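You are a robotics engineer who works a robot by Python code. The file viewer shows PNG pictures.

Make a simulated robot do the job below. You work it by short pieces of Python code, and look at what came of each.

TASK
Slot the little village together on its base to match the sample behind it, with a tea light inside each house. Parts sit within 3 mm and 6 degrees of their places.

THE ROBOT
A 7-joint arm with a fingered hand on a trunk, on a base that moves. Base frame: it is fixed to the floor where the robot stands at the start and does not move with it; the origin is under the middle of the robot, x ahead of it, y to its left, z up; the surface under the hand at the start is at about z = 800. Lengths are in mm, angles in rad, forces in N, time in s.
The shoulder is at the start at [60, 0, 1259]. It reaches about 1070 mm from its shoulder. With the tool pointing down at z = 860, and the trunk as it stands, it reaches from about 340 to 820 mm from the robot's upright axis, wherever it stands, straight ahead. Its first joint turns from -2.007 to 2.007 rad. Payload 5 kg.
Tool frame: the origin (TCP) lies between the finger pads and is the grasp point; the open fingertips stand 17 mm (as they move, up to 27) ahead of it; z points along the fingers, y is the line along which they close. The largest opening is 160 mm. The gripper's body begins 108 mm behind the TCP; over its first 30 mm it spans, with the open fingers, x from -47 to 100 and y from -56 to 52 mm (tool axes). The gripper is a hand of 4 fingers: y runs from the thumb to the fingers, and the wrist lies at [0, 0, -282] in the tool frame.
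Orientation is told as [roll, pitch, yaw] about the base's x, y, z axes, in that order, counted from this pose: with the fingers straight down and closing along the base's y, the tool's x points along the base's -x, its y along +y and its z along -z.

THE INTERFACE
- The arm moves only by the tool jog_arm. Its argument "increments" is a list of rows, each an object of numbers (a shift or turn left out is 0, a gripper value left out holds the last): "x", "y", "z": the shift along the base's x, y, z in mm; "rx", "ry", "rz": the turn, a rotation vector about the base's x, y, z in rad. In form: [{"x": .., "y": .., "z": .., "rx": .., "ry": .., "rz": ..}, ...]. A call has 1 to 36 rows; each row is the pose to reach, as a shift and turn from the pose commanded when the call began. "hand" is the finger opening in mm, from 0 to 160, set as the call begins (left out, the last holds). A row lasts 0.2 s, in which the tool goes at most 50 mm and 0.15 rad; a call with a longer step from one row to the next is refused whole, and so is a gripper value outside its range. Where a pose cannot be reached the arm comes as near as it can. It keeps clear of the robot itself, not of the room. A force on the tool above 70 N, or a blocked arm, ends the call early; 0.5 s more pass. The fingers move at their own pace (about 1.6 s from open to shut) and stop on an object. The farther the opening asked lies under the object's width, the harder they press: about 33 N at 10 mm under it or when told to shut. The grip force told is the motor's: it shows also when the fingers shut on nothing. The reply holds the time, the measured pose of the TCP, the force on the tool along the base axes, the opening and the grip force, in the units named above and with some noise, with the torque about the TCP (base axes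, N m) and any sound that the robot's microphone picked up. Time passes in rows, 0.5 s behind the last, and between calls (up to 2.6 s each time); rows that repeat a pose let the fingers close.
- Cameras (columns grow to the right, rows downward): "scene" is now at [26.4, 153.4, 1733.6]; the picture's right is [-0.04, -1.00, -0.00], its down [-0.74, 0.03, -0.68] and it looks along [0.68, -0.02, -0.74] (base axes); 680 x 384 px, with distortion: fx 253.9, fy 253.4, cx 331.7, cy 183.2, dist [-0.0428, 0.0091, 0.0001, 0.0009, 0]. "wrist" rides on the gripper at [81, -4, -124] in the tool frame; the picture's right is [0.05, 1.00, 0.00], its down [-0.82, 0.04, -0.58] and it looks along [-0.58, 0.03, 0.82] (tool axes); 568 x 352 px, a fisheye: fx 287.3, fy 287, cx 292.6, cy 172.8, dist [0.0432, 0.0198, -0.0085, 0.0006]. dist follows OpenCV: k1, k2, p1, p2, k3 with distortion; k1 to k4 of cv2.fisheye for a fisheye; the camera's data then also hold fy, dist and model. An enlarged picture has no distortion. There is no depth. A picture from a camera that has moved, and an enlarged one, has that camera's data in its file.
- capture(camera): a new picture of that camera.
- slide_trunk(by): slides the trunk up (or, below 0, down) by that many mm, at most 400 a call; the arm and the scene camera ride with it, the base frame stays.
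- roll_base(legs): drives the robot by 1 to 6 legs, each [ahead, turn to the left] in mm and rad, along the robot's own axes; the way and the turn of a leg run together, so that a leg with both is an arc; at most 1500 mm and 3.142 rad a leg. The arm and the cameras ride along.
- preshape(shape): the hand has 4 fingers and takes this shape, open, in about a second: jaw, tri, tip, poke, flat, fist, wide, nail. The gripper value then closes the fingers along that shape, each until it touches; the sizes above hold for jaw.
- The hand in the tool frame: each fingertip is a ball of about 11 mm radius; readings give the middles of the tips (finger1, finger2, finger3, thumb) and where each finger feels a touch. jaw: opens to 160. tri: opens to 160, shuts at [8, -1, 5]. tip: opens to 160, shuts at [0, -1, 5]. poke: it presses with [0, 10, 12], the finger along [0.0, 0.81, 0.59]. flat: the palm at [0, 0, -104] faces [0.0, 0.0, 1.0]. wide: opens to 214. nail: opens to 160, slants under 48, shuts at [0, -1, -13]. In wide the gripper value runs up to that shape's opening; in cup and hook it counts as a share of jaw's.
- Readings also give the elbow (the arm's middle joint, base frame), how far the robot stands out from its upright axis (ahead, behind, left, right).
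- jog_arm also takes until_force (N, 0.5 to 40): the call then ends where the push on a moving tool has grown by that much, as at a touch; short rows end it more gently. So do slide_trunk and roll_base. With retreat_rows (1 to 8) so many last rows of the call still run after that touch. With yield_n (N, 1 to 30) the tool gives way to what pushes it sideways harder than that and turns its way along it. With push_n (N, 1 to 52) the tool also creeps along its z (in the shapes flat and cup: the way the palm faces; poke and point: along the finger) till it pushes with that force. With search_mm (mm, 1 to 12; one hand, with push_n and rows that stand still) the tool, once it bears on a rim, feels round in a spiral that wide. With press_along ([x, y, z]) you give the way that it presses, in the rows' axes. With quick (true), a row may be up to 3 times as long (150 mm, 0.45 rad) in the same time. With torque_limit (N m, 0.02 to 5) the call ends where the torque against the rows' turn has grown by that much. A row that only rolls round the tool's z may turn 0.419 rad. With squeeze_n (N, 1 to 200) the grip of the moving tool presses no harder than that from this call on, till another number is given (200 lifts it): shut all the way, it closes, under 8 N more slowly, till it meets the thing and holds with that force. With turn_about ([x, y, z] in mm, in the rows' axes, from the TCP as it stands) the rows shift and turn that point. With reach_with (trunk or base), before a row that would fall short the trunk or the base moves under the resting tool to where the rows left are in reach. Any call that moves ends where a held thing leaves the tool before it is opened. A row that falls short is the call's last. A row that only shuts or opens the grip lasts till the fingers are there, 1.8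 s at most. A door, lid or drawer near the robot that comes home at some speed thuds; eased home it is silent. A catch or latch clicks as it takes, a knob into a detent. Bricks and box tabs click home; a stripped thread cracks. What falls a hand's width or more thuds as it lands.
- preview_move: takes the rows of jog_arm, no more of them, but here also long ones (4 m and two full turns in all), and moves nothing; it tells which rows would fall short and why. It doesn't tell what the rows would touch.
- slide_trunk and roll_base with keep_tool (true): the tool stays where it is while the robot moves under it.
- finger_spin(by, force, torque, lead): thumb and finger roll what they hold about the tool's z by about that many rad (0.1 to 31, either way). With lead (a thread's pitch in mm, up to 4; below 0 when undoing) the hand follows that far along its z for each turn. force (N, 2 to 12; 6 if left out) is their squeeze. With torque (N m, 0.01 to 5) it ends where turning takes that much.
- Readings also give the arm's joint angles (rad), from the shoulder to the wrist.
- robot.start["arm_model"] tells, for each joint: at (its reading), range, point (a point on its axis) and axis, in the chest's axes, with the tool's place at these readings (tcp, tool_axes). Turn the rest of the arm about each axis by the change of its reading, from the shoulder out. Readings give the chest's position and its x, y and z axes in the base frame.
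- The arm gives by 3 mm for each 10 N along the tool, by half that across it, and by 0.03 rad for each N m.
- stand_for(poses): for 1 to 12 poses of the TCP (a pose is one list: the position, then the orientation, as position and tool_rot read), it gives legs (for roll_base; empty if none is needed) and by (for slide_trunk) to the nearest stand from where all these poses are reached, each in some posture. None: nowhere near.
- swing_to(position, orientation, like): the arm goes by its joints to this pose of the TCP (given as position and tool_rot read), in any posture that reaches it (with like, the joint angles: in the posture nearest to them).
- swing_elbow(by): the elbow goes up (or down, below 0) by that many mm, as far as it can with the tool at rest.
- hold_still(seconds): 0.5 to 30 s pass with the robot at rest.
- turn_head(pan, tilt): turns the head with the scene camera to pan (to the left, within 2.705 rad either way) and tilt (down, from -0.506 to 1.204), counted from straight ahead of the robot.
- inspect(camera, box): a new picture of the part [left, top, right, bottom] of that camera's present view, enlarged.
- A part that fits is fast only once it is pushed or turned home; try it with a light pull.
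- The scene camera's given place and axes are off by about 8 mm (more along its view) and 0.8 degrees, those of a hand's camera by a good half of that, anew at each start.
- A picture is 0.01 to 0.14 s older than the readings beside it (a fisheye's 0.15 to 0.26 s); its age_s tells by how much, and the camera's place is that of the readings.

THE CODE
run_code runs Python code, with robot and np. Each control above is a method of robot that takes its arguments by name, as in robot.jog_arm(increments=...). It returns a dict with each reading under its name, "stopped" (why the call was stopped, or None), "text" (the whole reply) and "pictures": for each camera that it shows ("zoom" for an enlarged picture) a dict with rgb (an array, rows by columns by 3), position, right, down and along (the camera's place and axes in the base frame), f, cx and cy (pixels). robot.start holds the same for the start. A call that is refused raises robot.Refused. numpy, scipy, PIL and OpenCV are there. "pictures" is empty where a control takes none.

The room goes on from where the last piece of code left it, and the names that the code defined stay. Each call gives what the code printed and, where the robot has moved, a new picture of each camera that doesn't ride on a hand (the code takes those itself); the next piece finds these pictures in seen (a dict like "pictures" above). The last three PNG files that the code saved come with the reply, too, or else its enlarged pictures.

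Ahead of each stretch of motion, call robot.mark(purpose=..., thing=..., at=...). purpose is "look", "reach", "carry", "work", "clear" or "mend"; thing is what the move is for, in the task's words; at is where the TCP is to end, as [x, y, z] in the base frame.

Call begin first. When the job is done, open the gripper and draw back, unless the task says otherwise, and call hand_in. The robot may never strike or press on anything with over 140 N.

Request:
begin()

```text
The code runs in /workdir/runs/start0.
time_s: 0.0
position: [388.3, -339.5, 1020.8]
tool_rot: [0.0, -0.001, 0.001]
ft_force: [-1.1, 0.6, 0.2]
wrist_torque: [0.03, 0.02, 0.02]
width: 159.9
grasp_force: 0.1
shape: jaw
fingertips: [[29.8, 89.5, 7.1], [-0.2, 89.8, 7.1], [-30.2, 89.7, 7.5], [-0.4, -91.6, 4.6]]
joint angles: [1.005, 0.454, 0.237, 2.047, -0.37, 0.764, -2.424]
elbow: [176.5, -166.1, 1589.6]
trunk travel left (down, up): [-868.0, 122.0]
robot x, y, heading: [-1.1, -0.0, 0.001]
stands out: [455.0, 302.0, 345.0, 446.0]
chest position: [0.7, 0.2, 1259.0]
chest axes: [[1.0, 0.0, 0.0], [0.0, 1.0, 0.0001], [0.0, -0.0001, 1.0]]
head pan, tilt: [-0.035, 0.827]
at 0 s; pictures: scene
```

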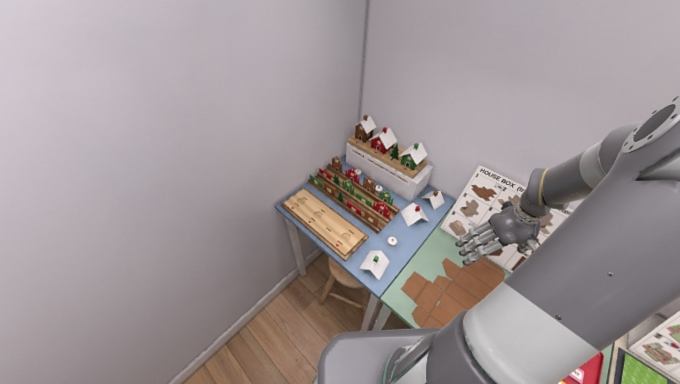

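```python
import numpy as np, cv2
from PIL import Image
print(robot.start.keys())
print(robot.start['arm_model'])
p=robot.start['pictures']['scene']
print({k:v for k,v in p.items() if k!='rgb'})
r=robot.inspect(camera='scene',box=[270,100,460,290])
z=r['pictures']['zoom']; print(z['rgb'].shape,{k:v for k,v in z.items() if k!='rgb'})
Image.fromarray(z['rgb']).save('a.png')
r=robot.inspect(camera='scene',box=[335,105,445,205]);Image.fromarray(r['pictures']['zoom']['rgb']).save('b.png')
r=robot.inspect(camera='scene',box=[295,150,405,240]);Image.fromarray(r['pictures']['zoom']['rgb']).save('c.png')
```

```text
dict_keys(['stopped', 'text', 'time_s', 'position', 'tool_rot', 'ft_force', 'wrist_torque', 'width', 'grasp_force', 'shape', 'fingertips', 'joint angles', 'elbow', 'trunk travel left (down, up)', 'robot x, y, heading', 'stands out', 'chest position', 'chest axes', 'head pan, tilt', 'pictures', 'arm_model'])
{'at': [1.00514, 0.45431, 0.23806, 2.0471, -0.36914, 0.76515, -2.42426], 'range': [[-1.95477, 1.95477], [-0.31416, 2.70526], [-2.56563, 2.56563], [0.03491, 2.56563], [-2.86234, 2.86234], [-2.86234, 2.86234], [-3.00197, 3.00197]], 'point': [[60.0, 0.1, -99.9], [60.0, 0.1, 0.1], [87.3, -42.9, 104.4], [177.3, -167.4, 330.9], [258.7, -238.4, 255.2], [388.4, -338.1, 43.8], [388.4, -338.1, -26.2]], 'axis': [[0.0, -0.0001, -1.0], [0.8442, 0.536, 0.0], [0.2352, -0.3704, 0.8986], [0.7068, 0.6998, 0.1035], [0.4851, -0.3729, -0.791], [0.6525, 0.569, -0.5005], [-0.0002, -0.0003, -1.0]], 'slides': [False, False, False, False, False, False, False], 'tcp': [388.3, -338.2, -238.0], 'tool_axes': [[-1.0, 0.0, 0.0002], [0.0, 1.0, -0.0003], [-0.0002, -0.0003, -1.0]]}
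{'position': array([  26.4,  153.4, 1733.6]), 'right': array([-3.520e-02, -9.994e-01, -1.000e-04]), 'down': array([-0.7358,  0.026 , -0.6767]), 'along': array([ 0.6763, -0.0238, -0.7362]), 'f': 253.9, 'cx': 331.7, 'cy': 183.2, 'fy': 253.4, 'dist': array([-0.0428,  0.0091,  0.0001,  0.0009,  0.    ]), 'model': 'radial', 'age_s': 0.107}
(385, 680, 3) {'position': array([  26.4,  153.4, 1733.6]), 'right': array([-3.520e-02, -9.994e-01, -1.000e-04]), 'down': array([-0.7358,  0.026 , -0.6767]), 'along': array([ 0.6763, -0.0238, -0.7362]), 'f': 505.6, 'cx': 272.2, 'cy': 168.2, 'age_s': 0.107}
at 0 s; pictures: a.png, b.png, c.png
```

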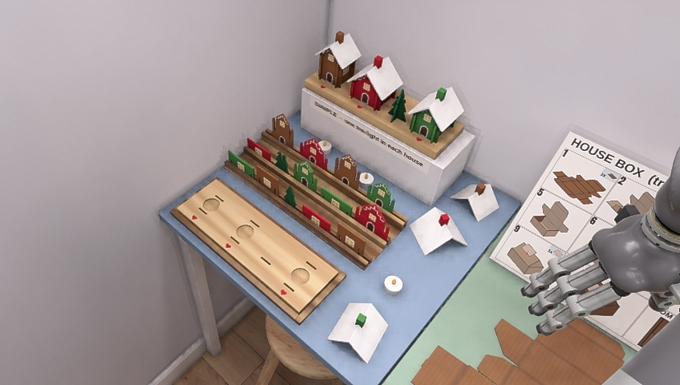

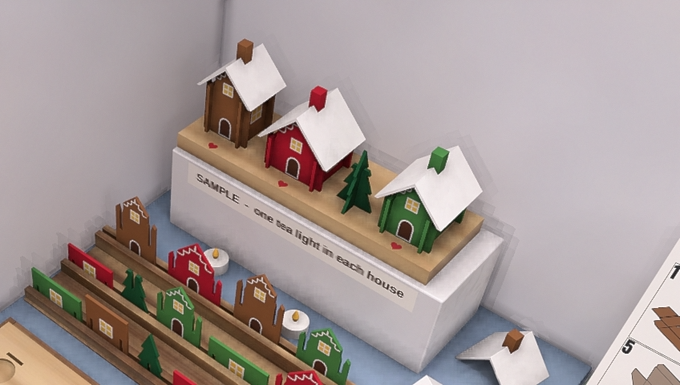

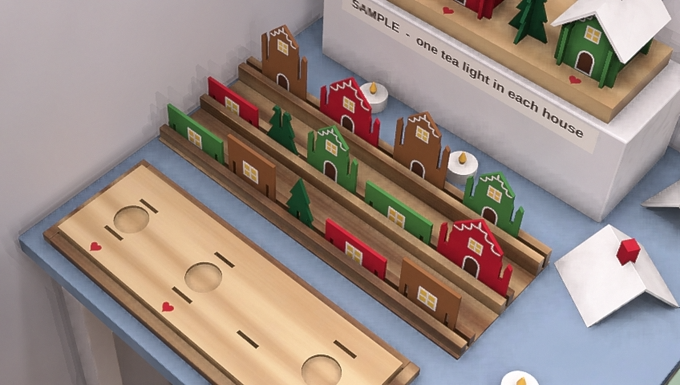

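```python
import pickle
PICS={}
def zoom(cam,box,name=None):
    r=robot.inspect(camera=cam,box=[int(b) for b in box]); z=r['pictures']['zoom']
    if name:
        Image.fromarray(z['rgb']).save(name+'.png'); PICS[name]=z
    return z
z=zoom('scene',[340,110,402,160],'s0_a');print(z['f'],z['rgb'].shape)
zoom('scene',[375,130,437,180],'s0_b')
zoom('scene',[275,185,375,265],'s0_c')
```

```text
1932.9 (385, 680, 3)
at 0 s; pictures: s0_a.png, s0_b.png, s0_c.png
```

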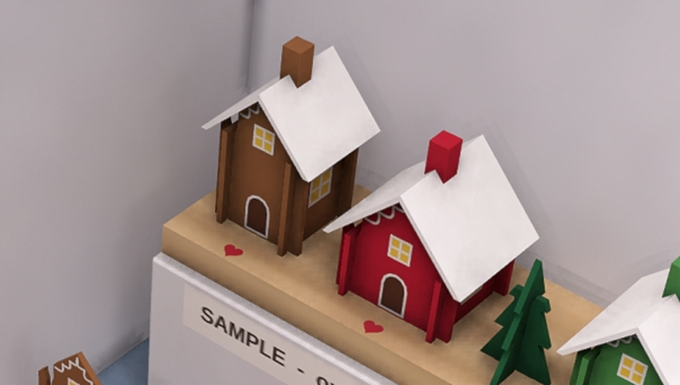

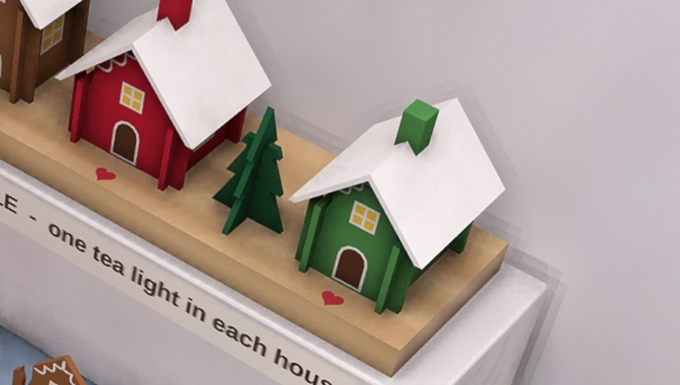

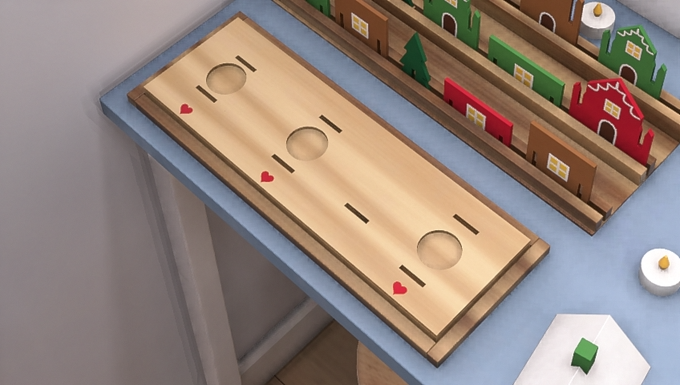

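```python
zoom('scene',[300,150,362,205],'s0_d')
zoom('scene',[340,175,402,235],'s0_e')
zoom('scene',[355,185,455,285],'s0_f')
```

```text
at 0 s; pictures: s0_d.png, s0_e.png, s0_f.png
```

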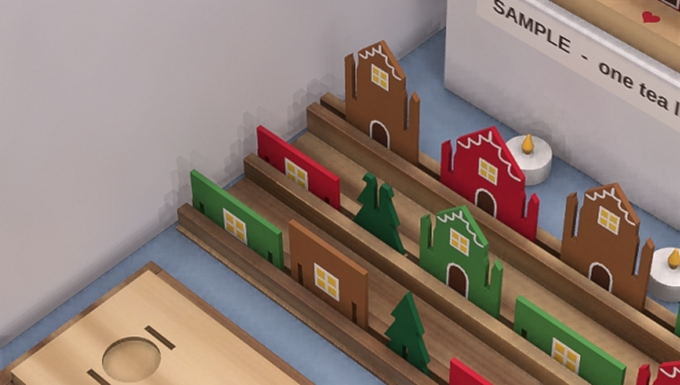

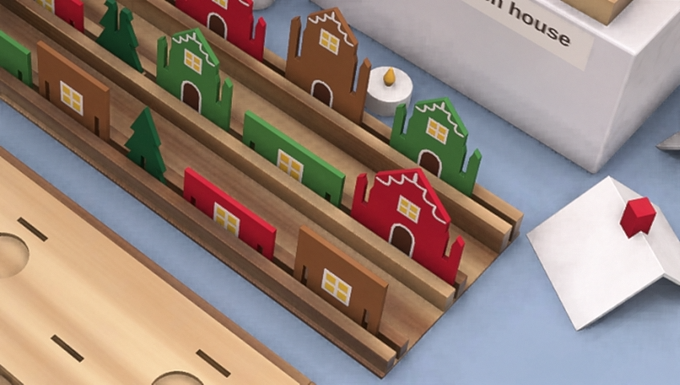

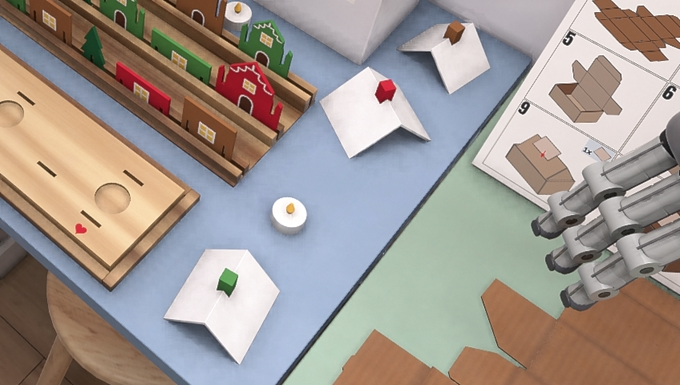

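```python
def ray(p,u,v):
    f=p['f'];fy=p.get('fy',f)
    if 'dist' in p and p.get('model') is not None:
        K=np.array([[f,0,p['cx']],[0,fy,p['cy']],[0,0,1.]])
        pt=np.array([[[u,v]]],float)
        if p['model']=='radial': x,y=cv2.undistortPoints(pt,K,np.array(p['dist'],float))[0,0]
        else: x,y=cv2.fisheye.undistortPoints(pt,K,np.array(p['dist'],float)[:4])[0,0]
    else: x,y=(u-p['cx'])/f,(v-p['cy'])/fy
    d=x*np.array(p['right'])+y*np.array(p['down'])+np.array(p['along'])
    return np.array(p['position'],float),d/np.linalg.norm(d)
def onz(p,u,v,z):
    o,d=ray(p,u,v); return o+d*(z-o[2])/d[2]
np.set_printoptions(precision=1,suppress=True,linewidth=160)
c=PICS['s0_c']
for n,uv,z in [('tbl FL',(101,96),800),('frame FL',(127,96),808),('frame FR',(436,361),808),('frame BR',(549,246),808),('frame BL',(241,11),808),
 ('hole1',(226,78),815),('hole2',(307,143),815),('hole3',(439,249),815),('s1f',(206,93),815),('s1b',(245,63),815),('s2f',(283,163),815),('s2b',(330,124),815),('tree',(357,213),815),('s3f',(412,276),815),('s3b',(466,224),815),('rackFR',(592,234),800)]:
    print(n,onz(c,*uv,z))
c=PICS['s0_f']
for n,uv,z in [('tea',(289,212),815),('groof',(228,280),850),('rroof',(385,90),850),('broof',(454,32),850),('tblBR',(531,60),800),('tblR',(277,383),800),('box',(353,66),800)]:
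    print(n,onz(c,*uv,z))
c=PICS['s0_d']
for n,uv,z in [('wall',(0,345),800),('wall2',(178,222),800),('wall3',(444,28),800),('boxFL',(445,92),800)]:
    print(n,onz(c,*uv,z))
r=robot.capture(camera='wrist');Image.fromarray(r['pictures']['wrist']['rgb']).save('w.png');print({k:v for k,v in r['pictures']['wrist'].items() if k!='rgb'})
Image.fromarray(robot.start['pictures']['scene']['rgb']).resize((1360,768),Image.LANCZOS).save('sc.png')
```

```text
tbl FL [755.7 391.4 800. ]
frame FL [748.5 364.4 808. ]
frame FR [468.1  86.4 808. ]
frame BR [570.6 -19.4 808. ]
frame BL [854.4 258.9 808. ]
hole1 [761.7 269.3 815. ]
hole2 [682.3 190.9 815. ]
hole3 [566.9  77.  815. ]
s1f [744.  287.6 815. ]
s1b [779.8 251.6 815. ]
s2f [660.9 212.8 815. ]
s2b [703.2 169.4 815. ]
tree [605.5 146.7 815. ]
s3f [541.8 101.8 815. ]
s3b [590.9  51.6 815. ]
rackFR [586.  -60.6 800. ]
tea [ 542.5 -111.7  815. ]
groof [450.6 -27.1 850. ]
rroof [ 674.7 -242.2  850. ]
broof [ 757.9 -348.3  850. ]
tblBR [ 750.9 -457.9  800. ]
tblR [367.9 -68.1 800. ]
box [ 749.3 -234.9  800. ]
wall [788.6 360.4 800. ]
wall2 [898.3 243.1 800. ]
wall3 [1103.6   35.9  800. ]
boxFL [1028.5   40.6  800. ]
{'position': array([ 305.6, -341.5, 1145.6]), 'right': array([-0.1,  1. , -0. ]), 'down': array([0.8, 0. , 0.6]), 'along': array([ 0.6,  0. , -0.8]), 'f': 287.3, 'cx': 292.6, 'cy': 172.8, 'fy': 287.0, 'dist': array([ 0.,  0., -0.,  0.]), 'model': 'fisheye', 'age_s': 0.212}
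at 0 s; pictures: w.png, sc.png
```

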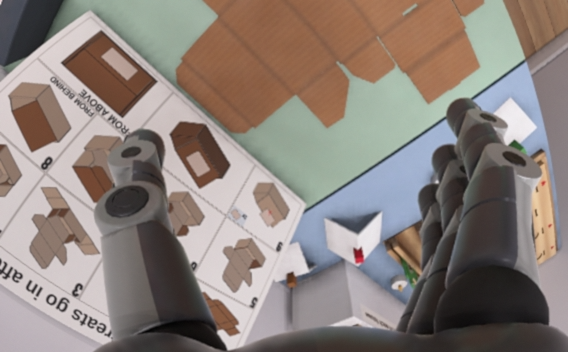

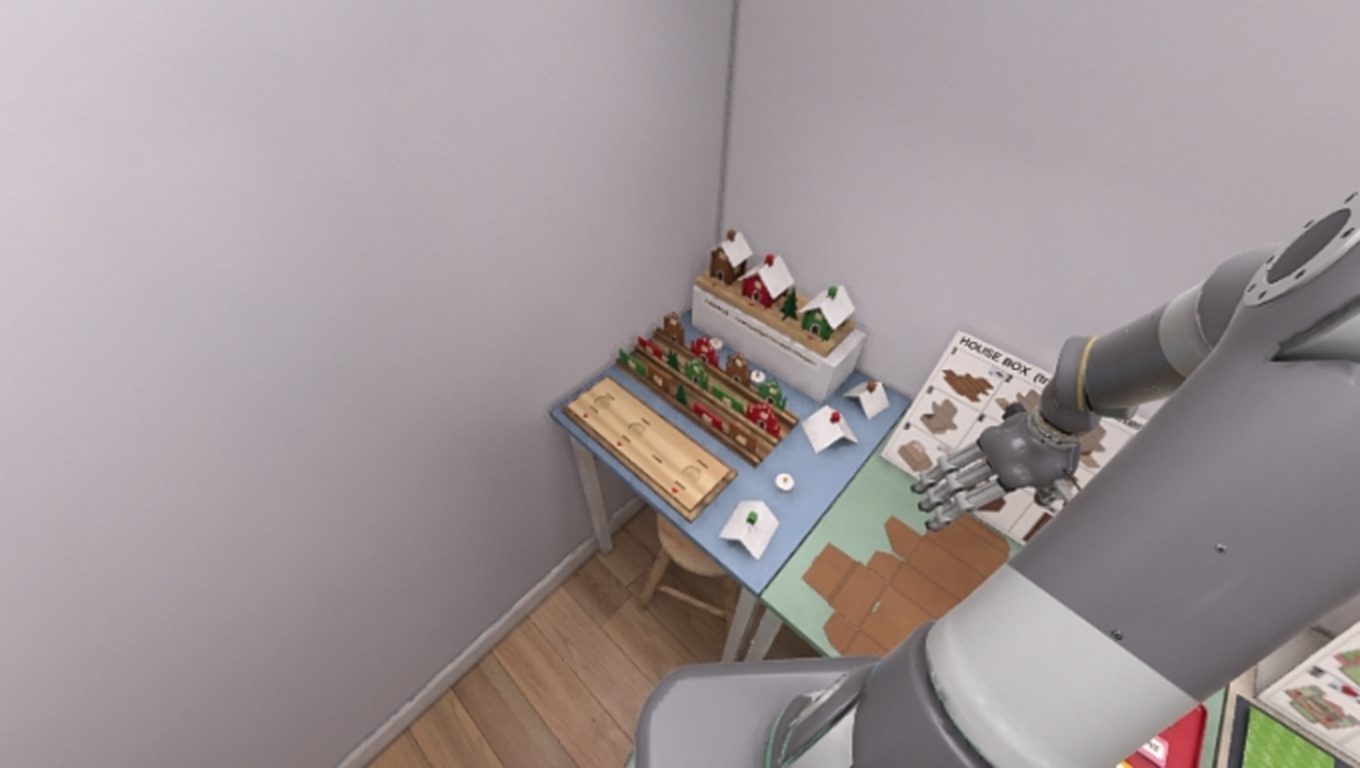

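```python
def ab0(P,th=np.radians(-45.3)):
    a=np.array([np.cos(th),np.sin(th)]);b=np.array([-np.sin(th),np.cos(th)])
    return np.array([P[:2]@a,P[:2]@b,P[2]])
zoom('scene',[230,200,430,384],'s0_g')
zoom('scene',[150,280,350,384],'s0_h')
zoom('scene',[440,170,560,280],'s0_i')
```

```text
at 0 s; pictures: s0_g.png, s0_h.png, s0_i.png
```

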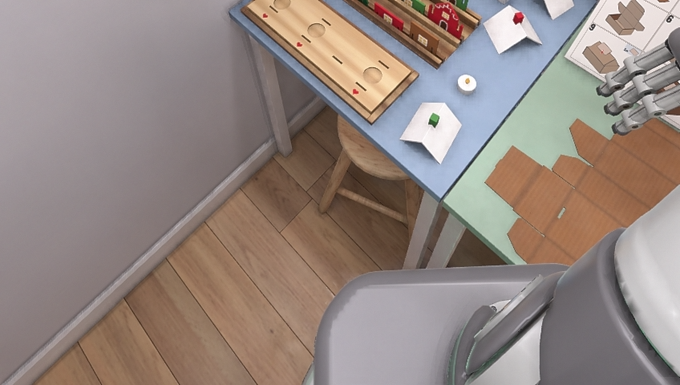

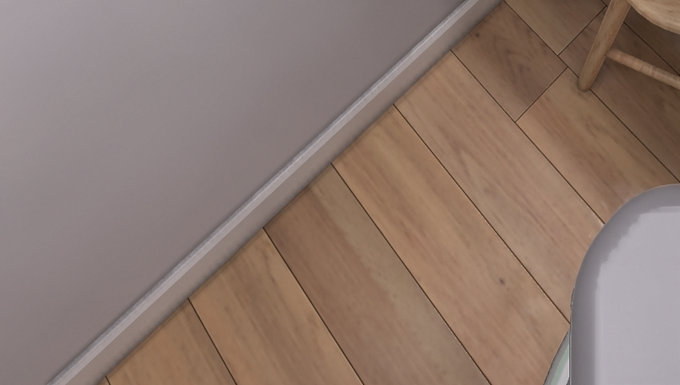

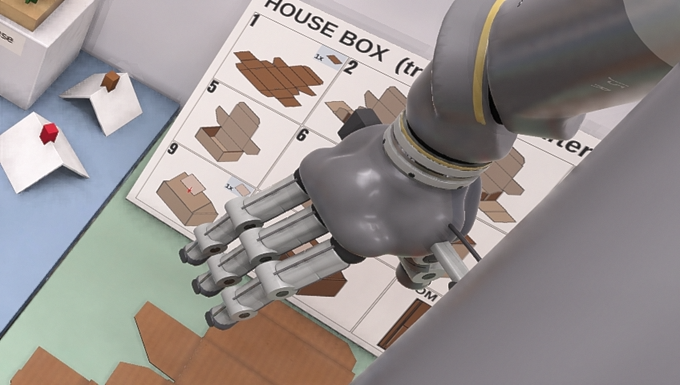

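```python
g=PICS['s0_g'];h=PICS['s0_h']
for n,p,uv,z in [('skirt',h,(103,378),0),('skirt',h,(263,228),0),('skirt',h,(451,51),0),('stoolleg',h,(584,87),0),('tleg',g,(286,153),0),('tblFR',g,(440,199),800),('tblFL',g,(229,10),800),('seat',g,(345,150),450),('seat',g,(390,180),450),
  ('base',g,(355,275),300),('base',g,(560,265),300),('base',g,(315,345),300),('base',g,(355,275),700),('base',g,(560,265),700),('base',g,(315,345),700),('base',g,(355,275),1200),('base',g,(315,345),1200)]:
    P=onz(p,*uv,z);print(n,P,ab0(P))
for poses in ([[990,100,900,0,0,0.78],[760,-350,860,0,0,0],[770,270,860,0,0,0.78],[450,-27,860,0,0,0]],):
    print(robot.stand_for(poses=poses)['text'])
```

```text
skirt [144.5 981.6   0. ] [-596.   793.2    0. ]
skirt [343.3 776.3   0. ] [-310.4  790.1    0. ]
skirt [638.5 473.1   0. ] [112.9 786.6   0. ]
stoolleg [560.1 203.8   0. ] [249.1 541.4   0. ]
tleg [752.4 327.4   0. ] [296.5 765.1   0. ]
tblFR [326.2 -24.6 800. ] [246.9 214.5 800. ]
tblFL [755.9 391.4 800. ] [253.5 812.6 800. ]
seat [566.4 131.9 450. ] [304.7 495.4 450. ]
seat [487.3  24.2 450. ] [325.6 363.4 450. ]
base [317.1 116.4 300. ] [140.3 307.2 300. ]
base [ 320.8 -391.   300. ] [503.6 -47.  300. ]
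base [182.1 213.6 300. ] [-23.7 279.7 300. ]
base [236.  126.7 700. ] [ 75.9 256.8 700. ]
base [ 238.6 -239.1  700. ] [337.8   1.4 700. ]
base [138.7 196.8 700. ] [-42.4 237.  700. ]
base [ 134.6  139.6 1200. ] [  -4.6  193.9 1200. ]
base [  84.4  175.8 1200. ] [ -65.6  183.6 1200. ]
legs: None
by: None
at 0 s; pictures: scene
```

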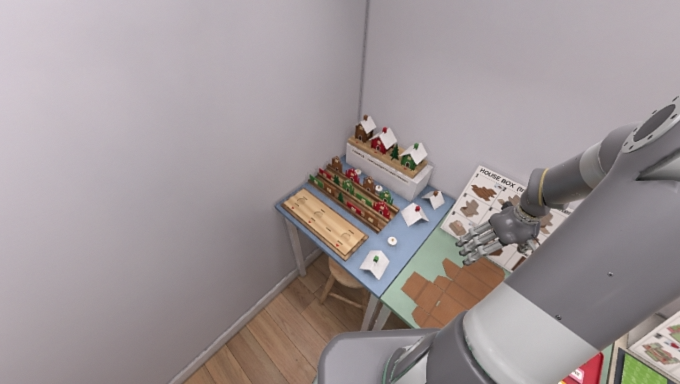

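```python
zoom('wrist',[270,180,450,340],'w0_a')
zoom('wrist',[440,60,568,280],'w0_b')
robot.mark(purpose='look',thing='floor beside the table',at=[388,-339,1021])
r=robot.turn_head(pan=1.6,tilt=1.2);print(r['text'])
p=robot.capture(camera='scene')['pictures']['scene'];PICS['s1']=p
Image.fromarray(p['rgb']).resize((1360,768),Image.LANCZOS).save('sc.png')
print(p['position'])
```

```text
time_s: 2.1
position: [388.3, -339.5, 1020.8]
tool_rot: [0.0, -0.001, 0.001]
ft_force: [-0.5, 0.4, 0.2]
wrist_torque: [-0.02, -0.01, -0.01]
width: 159.9
grasp_force: 0.1
shape: jaw
fingertips: [[29.8, 89.5, 7.1], [-0.2, 89.8, 7.1], [-30.2, 89.7, 7.5], [-0.4, -91.6, 4.6]]
joint angles: [1.005, 0.454, 0.237, 2.047, -0.37, 0.764, -2.424]
elbow: [176.5, -166.1, 1589.6]
trunk travel left (down, up): [-868.0, 122.0]
robot x, y, heading: [-1.1, -0.0, 0.001]
stands out: [455.0, 302.0, 345.0, 446.0]
chest position: [0.7, 0.2, 1259.0]
chest axes: [[1.0, 0.0, 0.0], [0.0, 1.0, 0.0001], [0.0, -0.0001, 1.0]]
head pan, tilt: [1.6, 1.199]
[ -61.6  216.2 1706.2]
at 2 s; pictures: scene, w0_a.png, w0_b.png, sc.png
```

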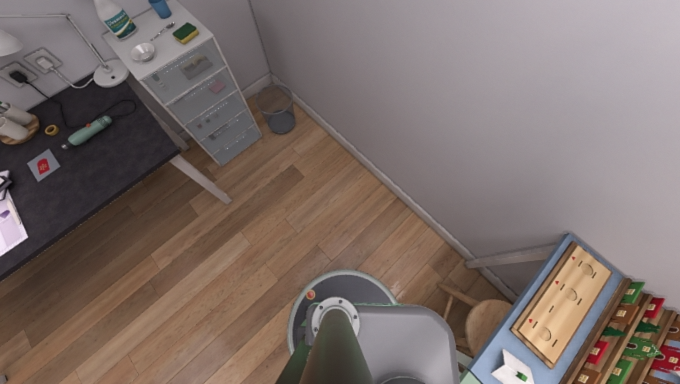

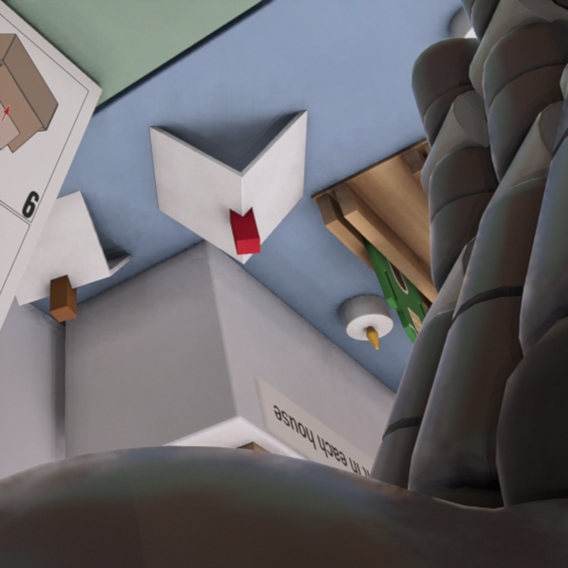

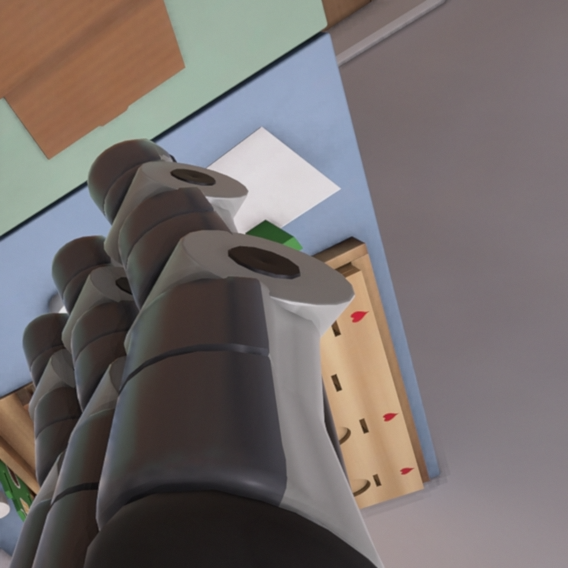

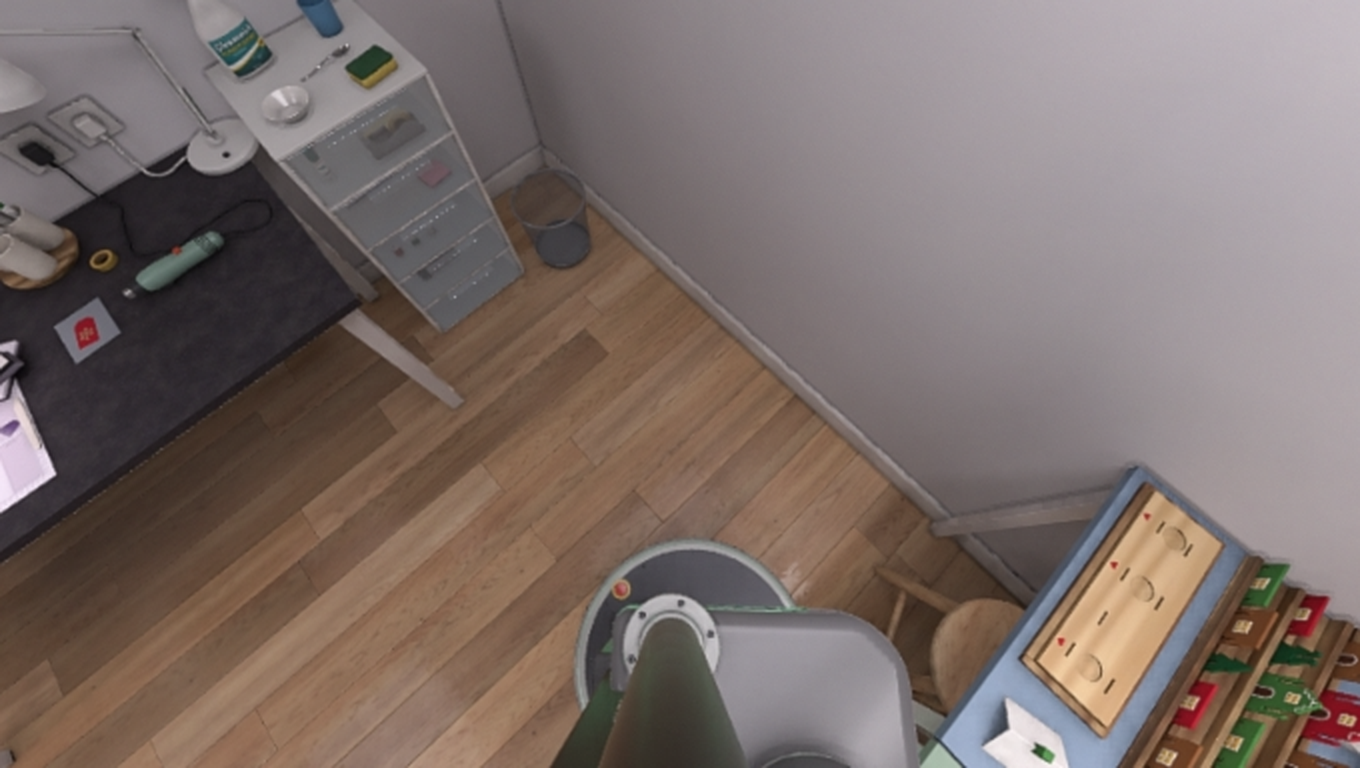

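```python
p=PICS['s1']
for uv in [(577,670),(610,575),(690,540),(760,565),(795,605)]:
    print([ (onz(p,uv[0]/2,uv[1]/2,z)[:2], round(np.linalg.norm(onz(p,uv[0]/2,uv[1]/2,z)[:2]))) for z in (150,300)])
for n,uv,z in [('skirt',(660,272),0),('skirt',(800,400),0),('skirt',(920,512),0),('tleg',(935,530),0),('stool',(880,570),0),('tblFL',(1137,466),800),('desk',(360,303),750),('deskleg',(458,403),0)]:
    P=onz(p,uv[0]/2,uv[1]/2,z);print(n,P,ab0(P))
zoom('scene',[485,220,645,384],'s1_a')
zoom('scene',[545,225,640,300],'s1_b')
zoom('scene',[420,240,520,384],'s1_c')
```

```text
[(array([-287.5,  -65.1]), 295), (array([-265.7,  -38. ]), 268)]
[(array([-213.3,  179. ]), 278), (array([-198.7,  182.6]), 270)]
[(array([ 13.8, 281.6]), 282), (array([  6.5, 275.3]), 275)]
[(array([215.6, 218.1]), 307), (array([188.8, 217.9]), 288)]
[(array([310.3, 114.2]), 331), (array([274.5, 124.1]), 301)]
skirt [-105.8 1276.8    0. ] [-981.9  822.9    0. ]
skirt [403.9 768.4   0. ] [-262.1  827.6    0. ]
skirt [774.9 392.7   0. ] [265.9 827.    0. ]
tleg [816.1 336.5   0. ] [334.8 816.8   0. ]
stool [621.3 211.3   0. ] [286.8 590.3   0. ]
tblFL [800.3 398.7 800. ] [279.5 849.3 800. ]
desk [-732.8  717.6  750. ] [-1025.5   -16.2   750. ]
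deskleg [-803.   721.6    0. ] [-1077.8   -63.2     0. ]
at 2 s; pictures: s1_a.png, s1_b.png, s1_c.png
```

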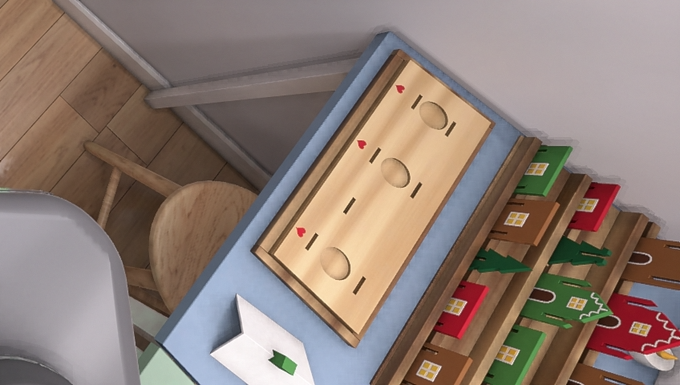

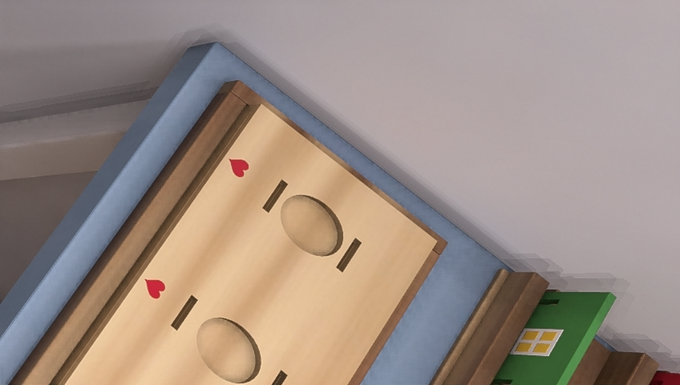

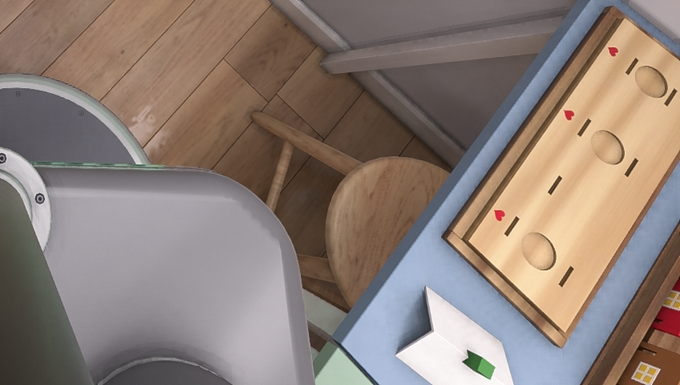

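```python
from scipy.optimize import least_squares
from scipy.spatial.transform import Rotation as Rot
def camR(p):
    R=np.array([p['right'],p['down'],p['along']],float).T
    U,S,Vt=np.linalg.svd(R);return U@Vt
def nrm(p,u,v):
    o,d=ray(p,u,v); c=camR(p).T@d; return c/np.linalg.norm(c)
obs=[('s0_c','h1',186,109),('s0_c','h2',267,177),('s0_c','h3',400,288),('s0_c','tFL',101,96),('s0_c','s3f',412,276),('s0_c','s3b',466,224),('s0_c','s1f',206,93),('s0_c','s1b',245,63),('s0_c','s2f',283,163),('s0_c','tr',357,213),
('s1_a','h1',400,89.5),('s1_a','h2',362,145),('s1_a','h3',301,232),('s1_a','tFL',389,32),('s1_a','s3f',312,241),('s1_a','s3b',359,285),('s1_a','s1f',416,101.5),('s1_a','s1b',450.5,128.5),('s1_a','s2f',374.5,155.5),('s1_a','tr',349,205.5),
('w0_b','h1',406.5,470.5),('w0_b','h2',390,417),('w0_b','h3',359,317),('w0_b','tFL',439,476),('w0_b','s1f',377,480),('w0_b','s2f',364,425.5),('w0_b','tr',337,383),
('s0_g','tFR',440,199),('w0_b','tFR',329,33),('s1_a','tFR',162,346),
('s0_h','stool',583,88),('s1_c','stool',252,115),
('s0_f','rr1',352,157),('w0_a','rr1',306,111),('s0_f','rr2',430,140),('w0_a','rr2',150,126),('s0_f','rr3',401,123),('w0_a','rr3',242,173),('s0_f','br1',448,94),('w0_a','br1',79,191),
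('s0_f','gr1',239,363),('w0_b','gr1',263,127),('s0_f','gr2',204,325),('w0_b','gr2',340,189),('s1_a','gr2',243,333)]
obs=[o for o in obs if not (o[0]=='s1_a' and o[1]=='gr2')]
def quickBA(obs):
    names=sorted({o[1] for o in obs})
    def unpack(x): return {'s':x[:6],'w':x[6:12]},{n:x[12+3*i:15+3*i] for i,n in enumerate(names)}
    O=[(o,camR(PICS[o[0]]),nrm(PICS[o[0]],o[2],o[3])) for o in obs]
    def res(x):
        E,P=unpack(x);out=[]
        for o,R,c in O:
            e=E[o[0][0]];R2=R@Rot.from_rotvec(e[:3]).as_matrix();t=PICS[o[0]]['position']+R@e[3:]
            d=R2.T@(P[o[1]]-t);d/=np.linalg.norm(d);out+=list((d-c)*PICS[o[0]]['f']/1.0)
        out+=list(x[:3]/0.012)+list(x[3:6]/6)+list(x[6:9]/0.007)+list(x[9:12]/3.5)
        out.append(P['stool'][2]/5)
        out+= [(P['h1'][2]-P['h3'][2])/.5,(P['h1'][2]-P['h2'][2])/.5,(P['s3b'][2]-P['h3'][2])/.5,(P['tFL'][2]-P['tFR'][2])/1,(P['rr1'][2]-P['gr1'][2])/1,(P['br1'][2]-P['gr1'][2])/1]
        return np.array(out)
    x0=np.zeros(12+3*len(names))
    for i,n in enumerate(names):
        o=[o for o in obs if o[1]==n][0];x0[12+3*i:15+3*i]=onz(PICS[o[0]],o[2],o[3],0 if n=='stool' else 810)
    s=least_squares(res,x0,loss='soft_l1',x_scale='jac');E,P=unpack(s.x)
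    print(np.degrees(s.x[:3]).round(2).tolist(),s.x[3:6],np.degrees(s.x[6:9]).round(2).tolist(),s.x[9:12])
    for n in names: print(n,P[n],ab0(P[n]))
    print([(o[0],o[1],round(np.linalg.norm(s.fun[3*i:3*i+3]),1)) for i,o in enumerate(obs) if np.linalg.norm(s.fun[3*i:3*i+3])>1.2])
    return E,P
E0,P0=quickBA(obs)
def corr(p,e):
    R=camR(p);R2=R@Rot.from_rotvec(e[:3]).as_matrix();q=dict(p);q['position']=p['position']+R@e[3:];q['right'],q['down'],q['along']=R2.T;return q
for n,p,uv,z in [('skirt',h,(103,378),0),('skirt',h,(451,51),0),('skirt',PICS['s1'],(330,136),0),('skirt',PICS['s1'],(460,256),0)]:
    print(n,ab0(onz(corr(p,E0['s']),*uv,z)))
```

```text
[0.09, -0.66, 0.18] [-0.8  0.8 27. ] [-0.1, -0.23, -0.21] [-2.5  2.3 -1.6]
br1 [ 707.5 -314.2  801.1] [721.  281.9 801.1]
gr1 [399.1 -18.6 801.4] [293.9 270.6 801.4]
gr2 [422.5  16.  840.4] [285.8 311.6 840.4]
h1 [724.6 314.3 823.1] [286.3 736.2 823.1]
h2 [647.4 237.6 823.1] [286.5 627.3 823.1]
h3 [535.1 126.1 823.2] [286.8 469.1 823.2]
rr1 [ 623.4 -177.6  802.1] [564.7 318.1 802.1]
rr2 [ 644.3 -273.   799.9] [647.2 266.  799.9]
rr3 [ 633.  -224.6  847.7] [604.9 291.9 847.7]
s1b [774.5 262.1 826.5] [358.5 734.8 826.5]
s1f [743.3 297.5 822.1] [311.3 737.6 822.1]
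s2f [662.  224.1 822.1] [306.4 628.2 822.1]
s3b [593.4  67.4 823.2] [369.5 469.2 823.2]
s3f [542.6 116.1 828.7] [299.2 467.3 828.7]
stool [573.4 226.5   0.1] [242.3 566.9   0.1]
tFL [760.3 401.1 800. ] [249.7 822.6 800. ]
tFR [340.7 -11.5 799.9] [247.9 234.1 799.9]
tr [608.1 159.7 822.5] [314.2 544.5 822.5]
[('s1_a', 'tFL', np.float64(1.2)), ('s0_g', 'tFR', np.float64(1.4)), ('s0_f', 'rr1', np.float64(1.4)), ('s0_f', 'rr3', np.float64(2.2)), ('s0_f', 'br1', np.float64(1.5))]
skirt [-594.6  813.8    0. ]
skirt [109.1 809.4   0. ]
skirt [-994.6  804.7    0. ]
skirt [233.  805.6   0. ]
at 2 s; pictures: none, as the robot has not moved
```

```python
TH=np.radians(-45.5)
RT=Rot.from_euler('z',TH).as_matrix()   # table axes (a,b,z) in base frame
def T2B(p): return RT@np.asarray(p,float)
def B2T(p): return RT.T@np.asarray(p,float)
R_=416;d=np.radians
# predicted hand place at the end
phi=d(8);hand=np.array([-82,440])+Rot.from_euler('z',phi).as_matrix()[:2,:2]@np.array([389,-339.5])
robot.mark(purpose='reach',thing='the village kit on the table',at=T2B([hand[0],hand[1],1021]).tolist())
r=robot.roll_base(legs=[[0,d(133-45.5)],[R_*d(65),-d(65)],[0,-d(60)]]);print(r['text'])
x,y,hd=r['robot x, y, heading'];print(B2T([x,y,0]),np.degrees(hd-TH))
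r=robot.turn_head(pan=-0.1,tilt=0.95);print(r['text'])
```

```text
time_s: 9.7
position: [454.5, 242.5, 1020.0]
tool_rot: [-0.001, 0.0, 1.206]
ft_force: [0.3, 0.8, 0.4]
wrist_torque: [0.0, -0.01, -0.01]
width: 159.9
grasp_force: 0.0
shape: jaw
fingertips: [[30.0, 89.7, 6.0], [0.2, 90.2, 7.3], [-29.9, 90.3, 6.4], [-0.4, -91.6, 4.6]]
joint angles: [1.005, 0.456, 0.237, 2.047, -0.368, 0.764, -2.423]
elbow: [218.2, 105.3, 1589.4]
trunk travel left (down, up): [-868.0, 122.0]
robot x, y, heading: [0.2, 2.0, 1.206]
stands out: [455.0, 302.0, 345.0, 446.0]
chest position: [0.8, 0.3, 1259.0]
chest axes: [[0.3564, 0.9343, 0.0], [-0.9343, 0.3564, 0.0001], [0.0001, 0.0, 1.0]]
head pan, tilt: [1.6, 1.199]
stops so far: 1
stopped in leg 1: the robot was blocked (the scanner: something stands in the base's way); the commanded pose is now the measured one
[-1.3  1.5  0. ] 114.59871009277727
time_s: 11.8
position: [454.5, 242.6, 1020.0]
tool_rot: [-0.001, 0.0, 1.206]
ft_force: [-0.2, -0.8, 0.3]
wrist_torque: [0.03, 0.0, -0.03]
width: 159.9
grasp_force: 0.1
shape: jaw
fingertips: [[30.0, 89.7, 6.0], [0.2, 90.2, 7.3], [-29.9, 90.3, 6.4], [-0.4, -91.6, 4.6]]
joint angles: [1.005, 0.456, 0.237, 2.047, -0.37, 0.764, -2.423]
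elbow: [218.2, 105.3, 1589.4]
trunk travel left (down, up): [-868.0, 122.0]
robot x, y, heading: [0.2, 2.0, 1.206]
stands out: [455.0, 302.0, 345.0, 446.0]
chest position: [0.8, 0.3, 1259.0]
chest axes: [[0.3563, 0.9344, 0.0], [-0.9344, 0.3563, 0.0001], [0.0001, 0.0, 1.0]]
head pan, tilt: [-0.101, 0.951]
stops so far: 1
at 12 s; pictures: scene
```

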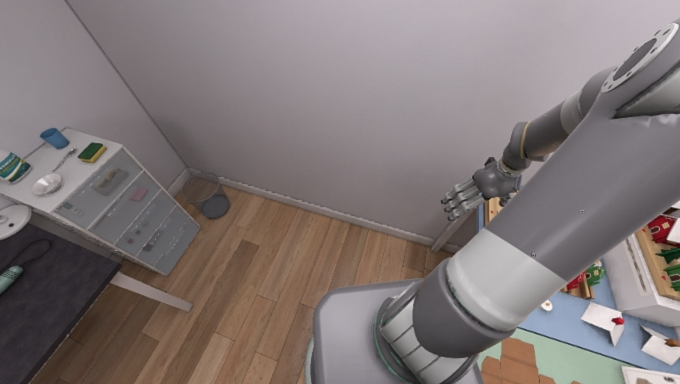

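```python
robot.mark(purpose='reach',thing='the village kit on the table',at=T2B([hand[0],hand[1]-10,1021]).tolist())
r=robot.roll_base(legs=[[205,0],[300*d(48.6),-d(48.6)],[0,-d(58)]]);print(r['text'])
x,y,hd=r['robot x, y, heading'];print(B2T([x,y,0]),np.degrees(hd-TH))
```

```text
time_s: 13.4
position: [454.5, 242.6, 1020.0]
tool_rot: [-0.001, 0.0, 1.206]
ft_force: [0.1, 0.9, 0.1]
wrist_torque: [0.0, 0.01, 0.01]
width: 159.9
grasp_force: 0.1
shape: jaw
fingertips: [[30.0, 89.7, 6.0], [0.2, 90.2, 7.3], [-29.9, 90.3, 6.4], [-0.4, -91.6, 4.6]]
joint angles: [1.005, 0.456, 0.237, 2.047, -0.37, 0.764, -2.423]
elbow: [218.2, 105.3, 1589.4]
trunk travel left (down, up): [-868.0, 122.0]
robot x, y, heading: [0.2, 2.0, 1.206]
stands out: [455.0, 302.0, 345.0, 446.0]
chest position: [0.8, 0.3, 1259.0]
chest axes: [[0.3563, 0.9344, 0.0], [-0.9344, 0.3563, 0.0001], [0.0001, 0.0, 1.0]]
head pan, tilt: [-0.101, 0.951]
stops so far: 2
stopped in leg 1: the robot was blocked (the scanner: something stands in the base's way); the commanded pose is now the measured one
[-1.3  1.5  0. ] 114.59871009277727
at 13 s; pictures: scene
```

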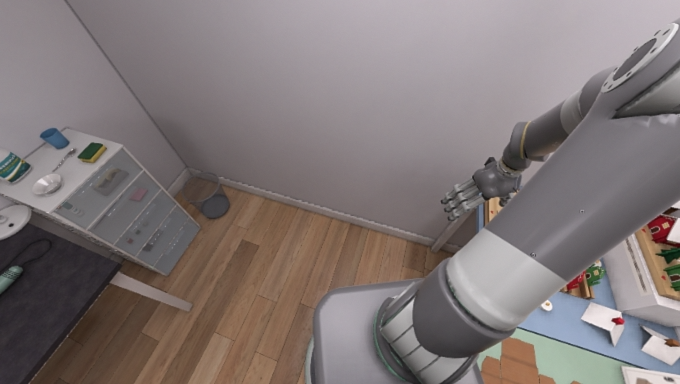

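```python
g2=corr(PICS['s0_g'],E0['s'])
for n,uv in [('blue leg L top',(424,195)),('blue leg L bot',(403,268)),('blue leg R bot',(416,268)),('green leg L top',(449,214)),('green leg L bot',(426,268)),('green leg R top',(466,226)),('green leg R bot',(445,268)),('stretch L',(338,192)),('stretch R',(408,220)),('stool R leg top',(411,182)),('stool R leg',(412,235))]:
    print(n,[B2T(onz(g2,*uv,z)) for z in (0,150,400,700)])
print('green edge',B2T(onz(g2,441,202,800)),B2T(onz(g2,510,264,800)))
Image.fromarray(PICS['s0_g']['rgb'][130:290,300:520]).resize((1100,800),Image.BICUBIC).save('a.png')
zoom('scene',[280,230,520,384],'s2_a')
```

```text
blue leg L top [array([502. , 365.2,   0. ]), array([451.2, 345.4, 150. ]), array([366.4, 312.4, 400. ]), array([264.8, 272.8, 700. ])]
blue leg L bot [array([295.2, 282.5,   0. ]), array([262.4, 270. , 150. ]), array([207.9, 249. , 400. ]), array([142.4, 223.9, 700. ])]
blue leg R bot [array([321.5, 254.9,   0. ]), array([286.5, 244.8, 150. ]), array([228.1, 227.9, 400. ]), array([158. , 207.6, 700. ])]
green leg L top [array([510.4, 273.2,   0. ]), array([458.8, 261.4, 150. ]), array([372.9, 241.9, 400. ]), array([269.7, 218.4, 700. ])]
green leg L bot [array([341.8, 233.7,   0. ]), array([305. , 225.4, 150. ]), array([243.6, 211.6, 400. ]), array([170., 195., 700.])]
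green leg R top [array([518. , 214.6,   0. ]), array([465.8, 208. , 150. ]), array([378.7, 197. , 400. ]), array([274.2, 183.8, 700. ])]
green leg R bot [array([380.3, 193.3,   0. ]), array([340.1, 188.6, 150. ]), array([273.2, 180.7, 400. ]), array([192.8, 171.2, 700. ])]
stretch L [array([318.2, 571.8,   0. ]), array([283.4, 534. , 150. ]), array([225.5, 470.8, 400. ]), array([156., 395., 700.])]
stretch R [array([408.1, 355. ,   0. ]), array([365.5, 336.1, 150. ]), array([294.5, 304.6, 400. ]), array([209.2, 266.8, 700. ])]
stool R leg top [array([505.3, 421.1,   0. ]), array([454.2, 396.4, 150. ]), array([369. , 355.3, 400. ]), array([266.7, 305.9, 700. ])]
stool R leg [array([383.1, 319.2,   0. ]), array([342.7, 303.4, 150. ]), array([275.3, 277.1, 400. ]), array([194.5, 245.6, 700. ])]
green edge [241.7 231.7 800. ] [240.9  97.5 800. ]
at 13 s; pictures: a.png, s2_a.png
```

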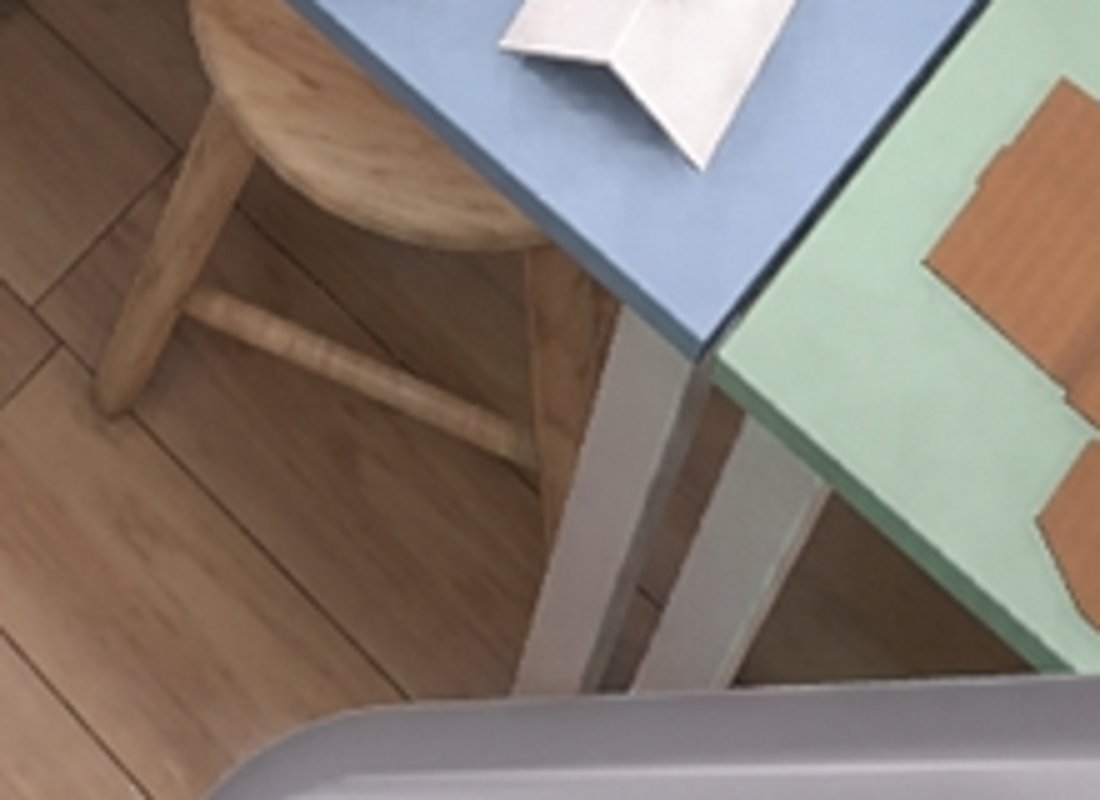

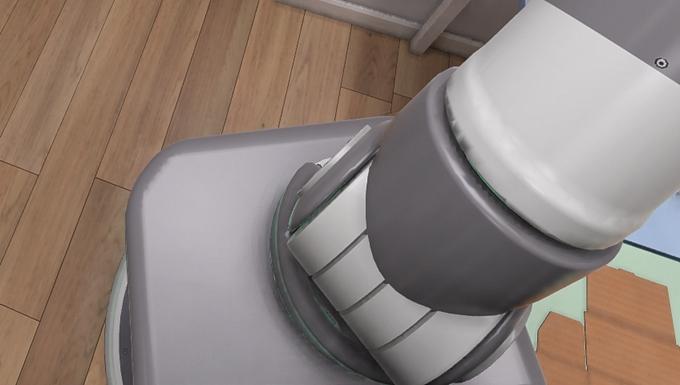

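```python
robot.mark(purpose='mend',thing='way past the table leg to the village kit',at=T2B([hand[0]-8,hand[1]-10,1021]).tolist())
r=robot.roll_base(legs=[[0,-d(59.6)],[-160,0],[0,d(46)],[340,0],[250*d(56),-d(56)],[0,-d(37)]]);print(r['text'])
x,y,hd=r['robot x, y, heading'];print(B2T([x,y,0]),np.degrees(hd-TH))
```

```text
time_s: 25.7
position: [349.4, -133.1, 1020.5]
tool_rot: [0.0, 0.001, -0.635]
ft_force: [-0.2, -0.4, -0.2]
wrist_torque: [0.0, 0.01, 0.03]
width: 159.9
grasp_force: 0.0
shape: jaw
fingertips: [[30.0, 89.7, 6.0], [0.2, 90.2, 7.3], [-29.9, 90.3, 6.4], [-0.4, -91.6, 4.6]]
joint angles: [1.005, 0.456, 0.239, 2.047, -0.368, 0.764, -2.423]
elbow: [279.8, 129.0, 1588.7]
trunk travel left (down, up): [-868.0, 122.0]
robot x, y, heading: [236.4, 367.1, -0.635]
stands out: [456.0, 302.0, 345.0, 446.0]
chest position: [237.4, 369.1, 1258.5]
chest axes: [[0.8057, -0.5923, -0.0003], [0.5923, 0.8057, 0.0], [0.0003, -0.0001, 1.0]]
head pan, tilt: [-0.101, 0.951]
stops so far: 2
[-96.1 425.9   0. ] 9.117180009192724
at 26 s; pictures: scene
```

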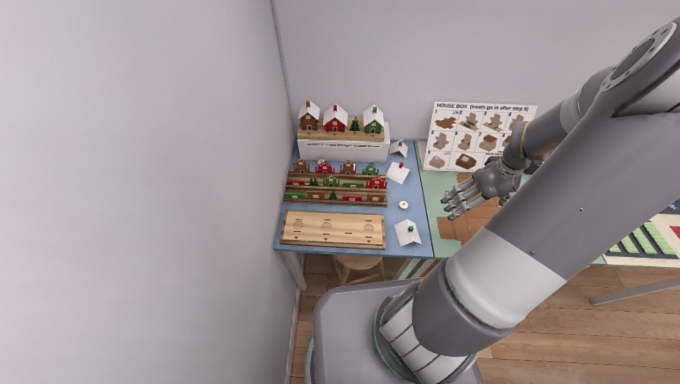

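```python
PICS['s3']=robot.capture(camera='scene')['pictures']['scene']
z=zoom('scene',[277,198,391,260],'s3_a');print(z['f'])
zoom('scene',[280,152,394,214],'s3_b')
zoom('scene',[288,98,402,160],'s3_c')
for n in 'abc': Image.fromarray(PICS['s3_'+n]['rgb']).resize((1360,770),Image.BICUBIC).save(n+'.png')
```

```text
1505.3
at 26 s; pictures: a.png, b.png, c.png
```

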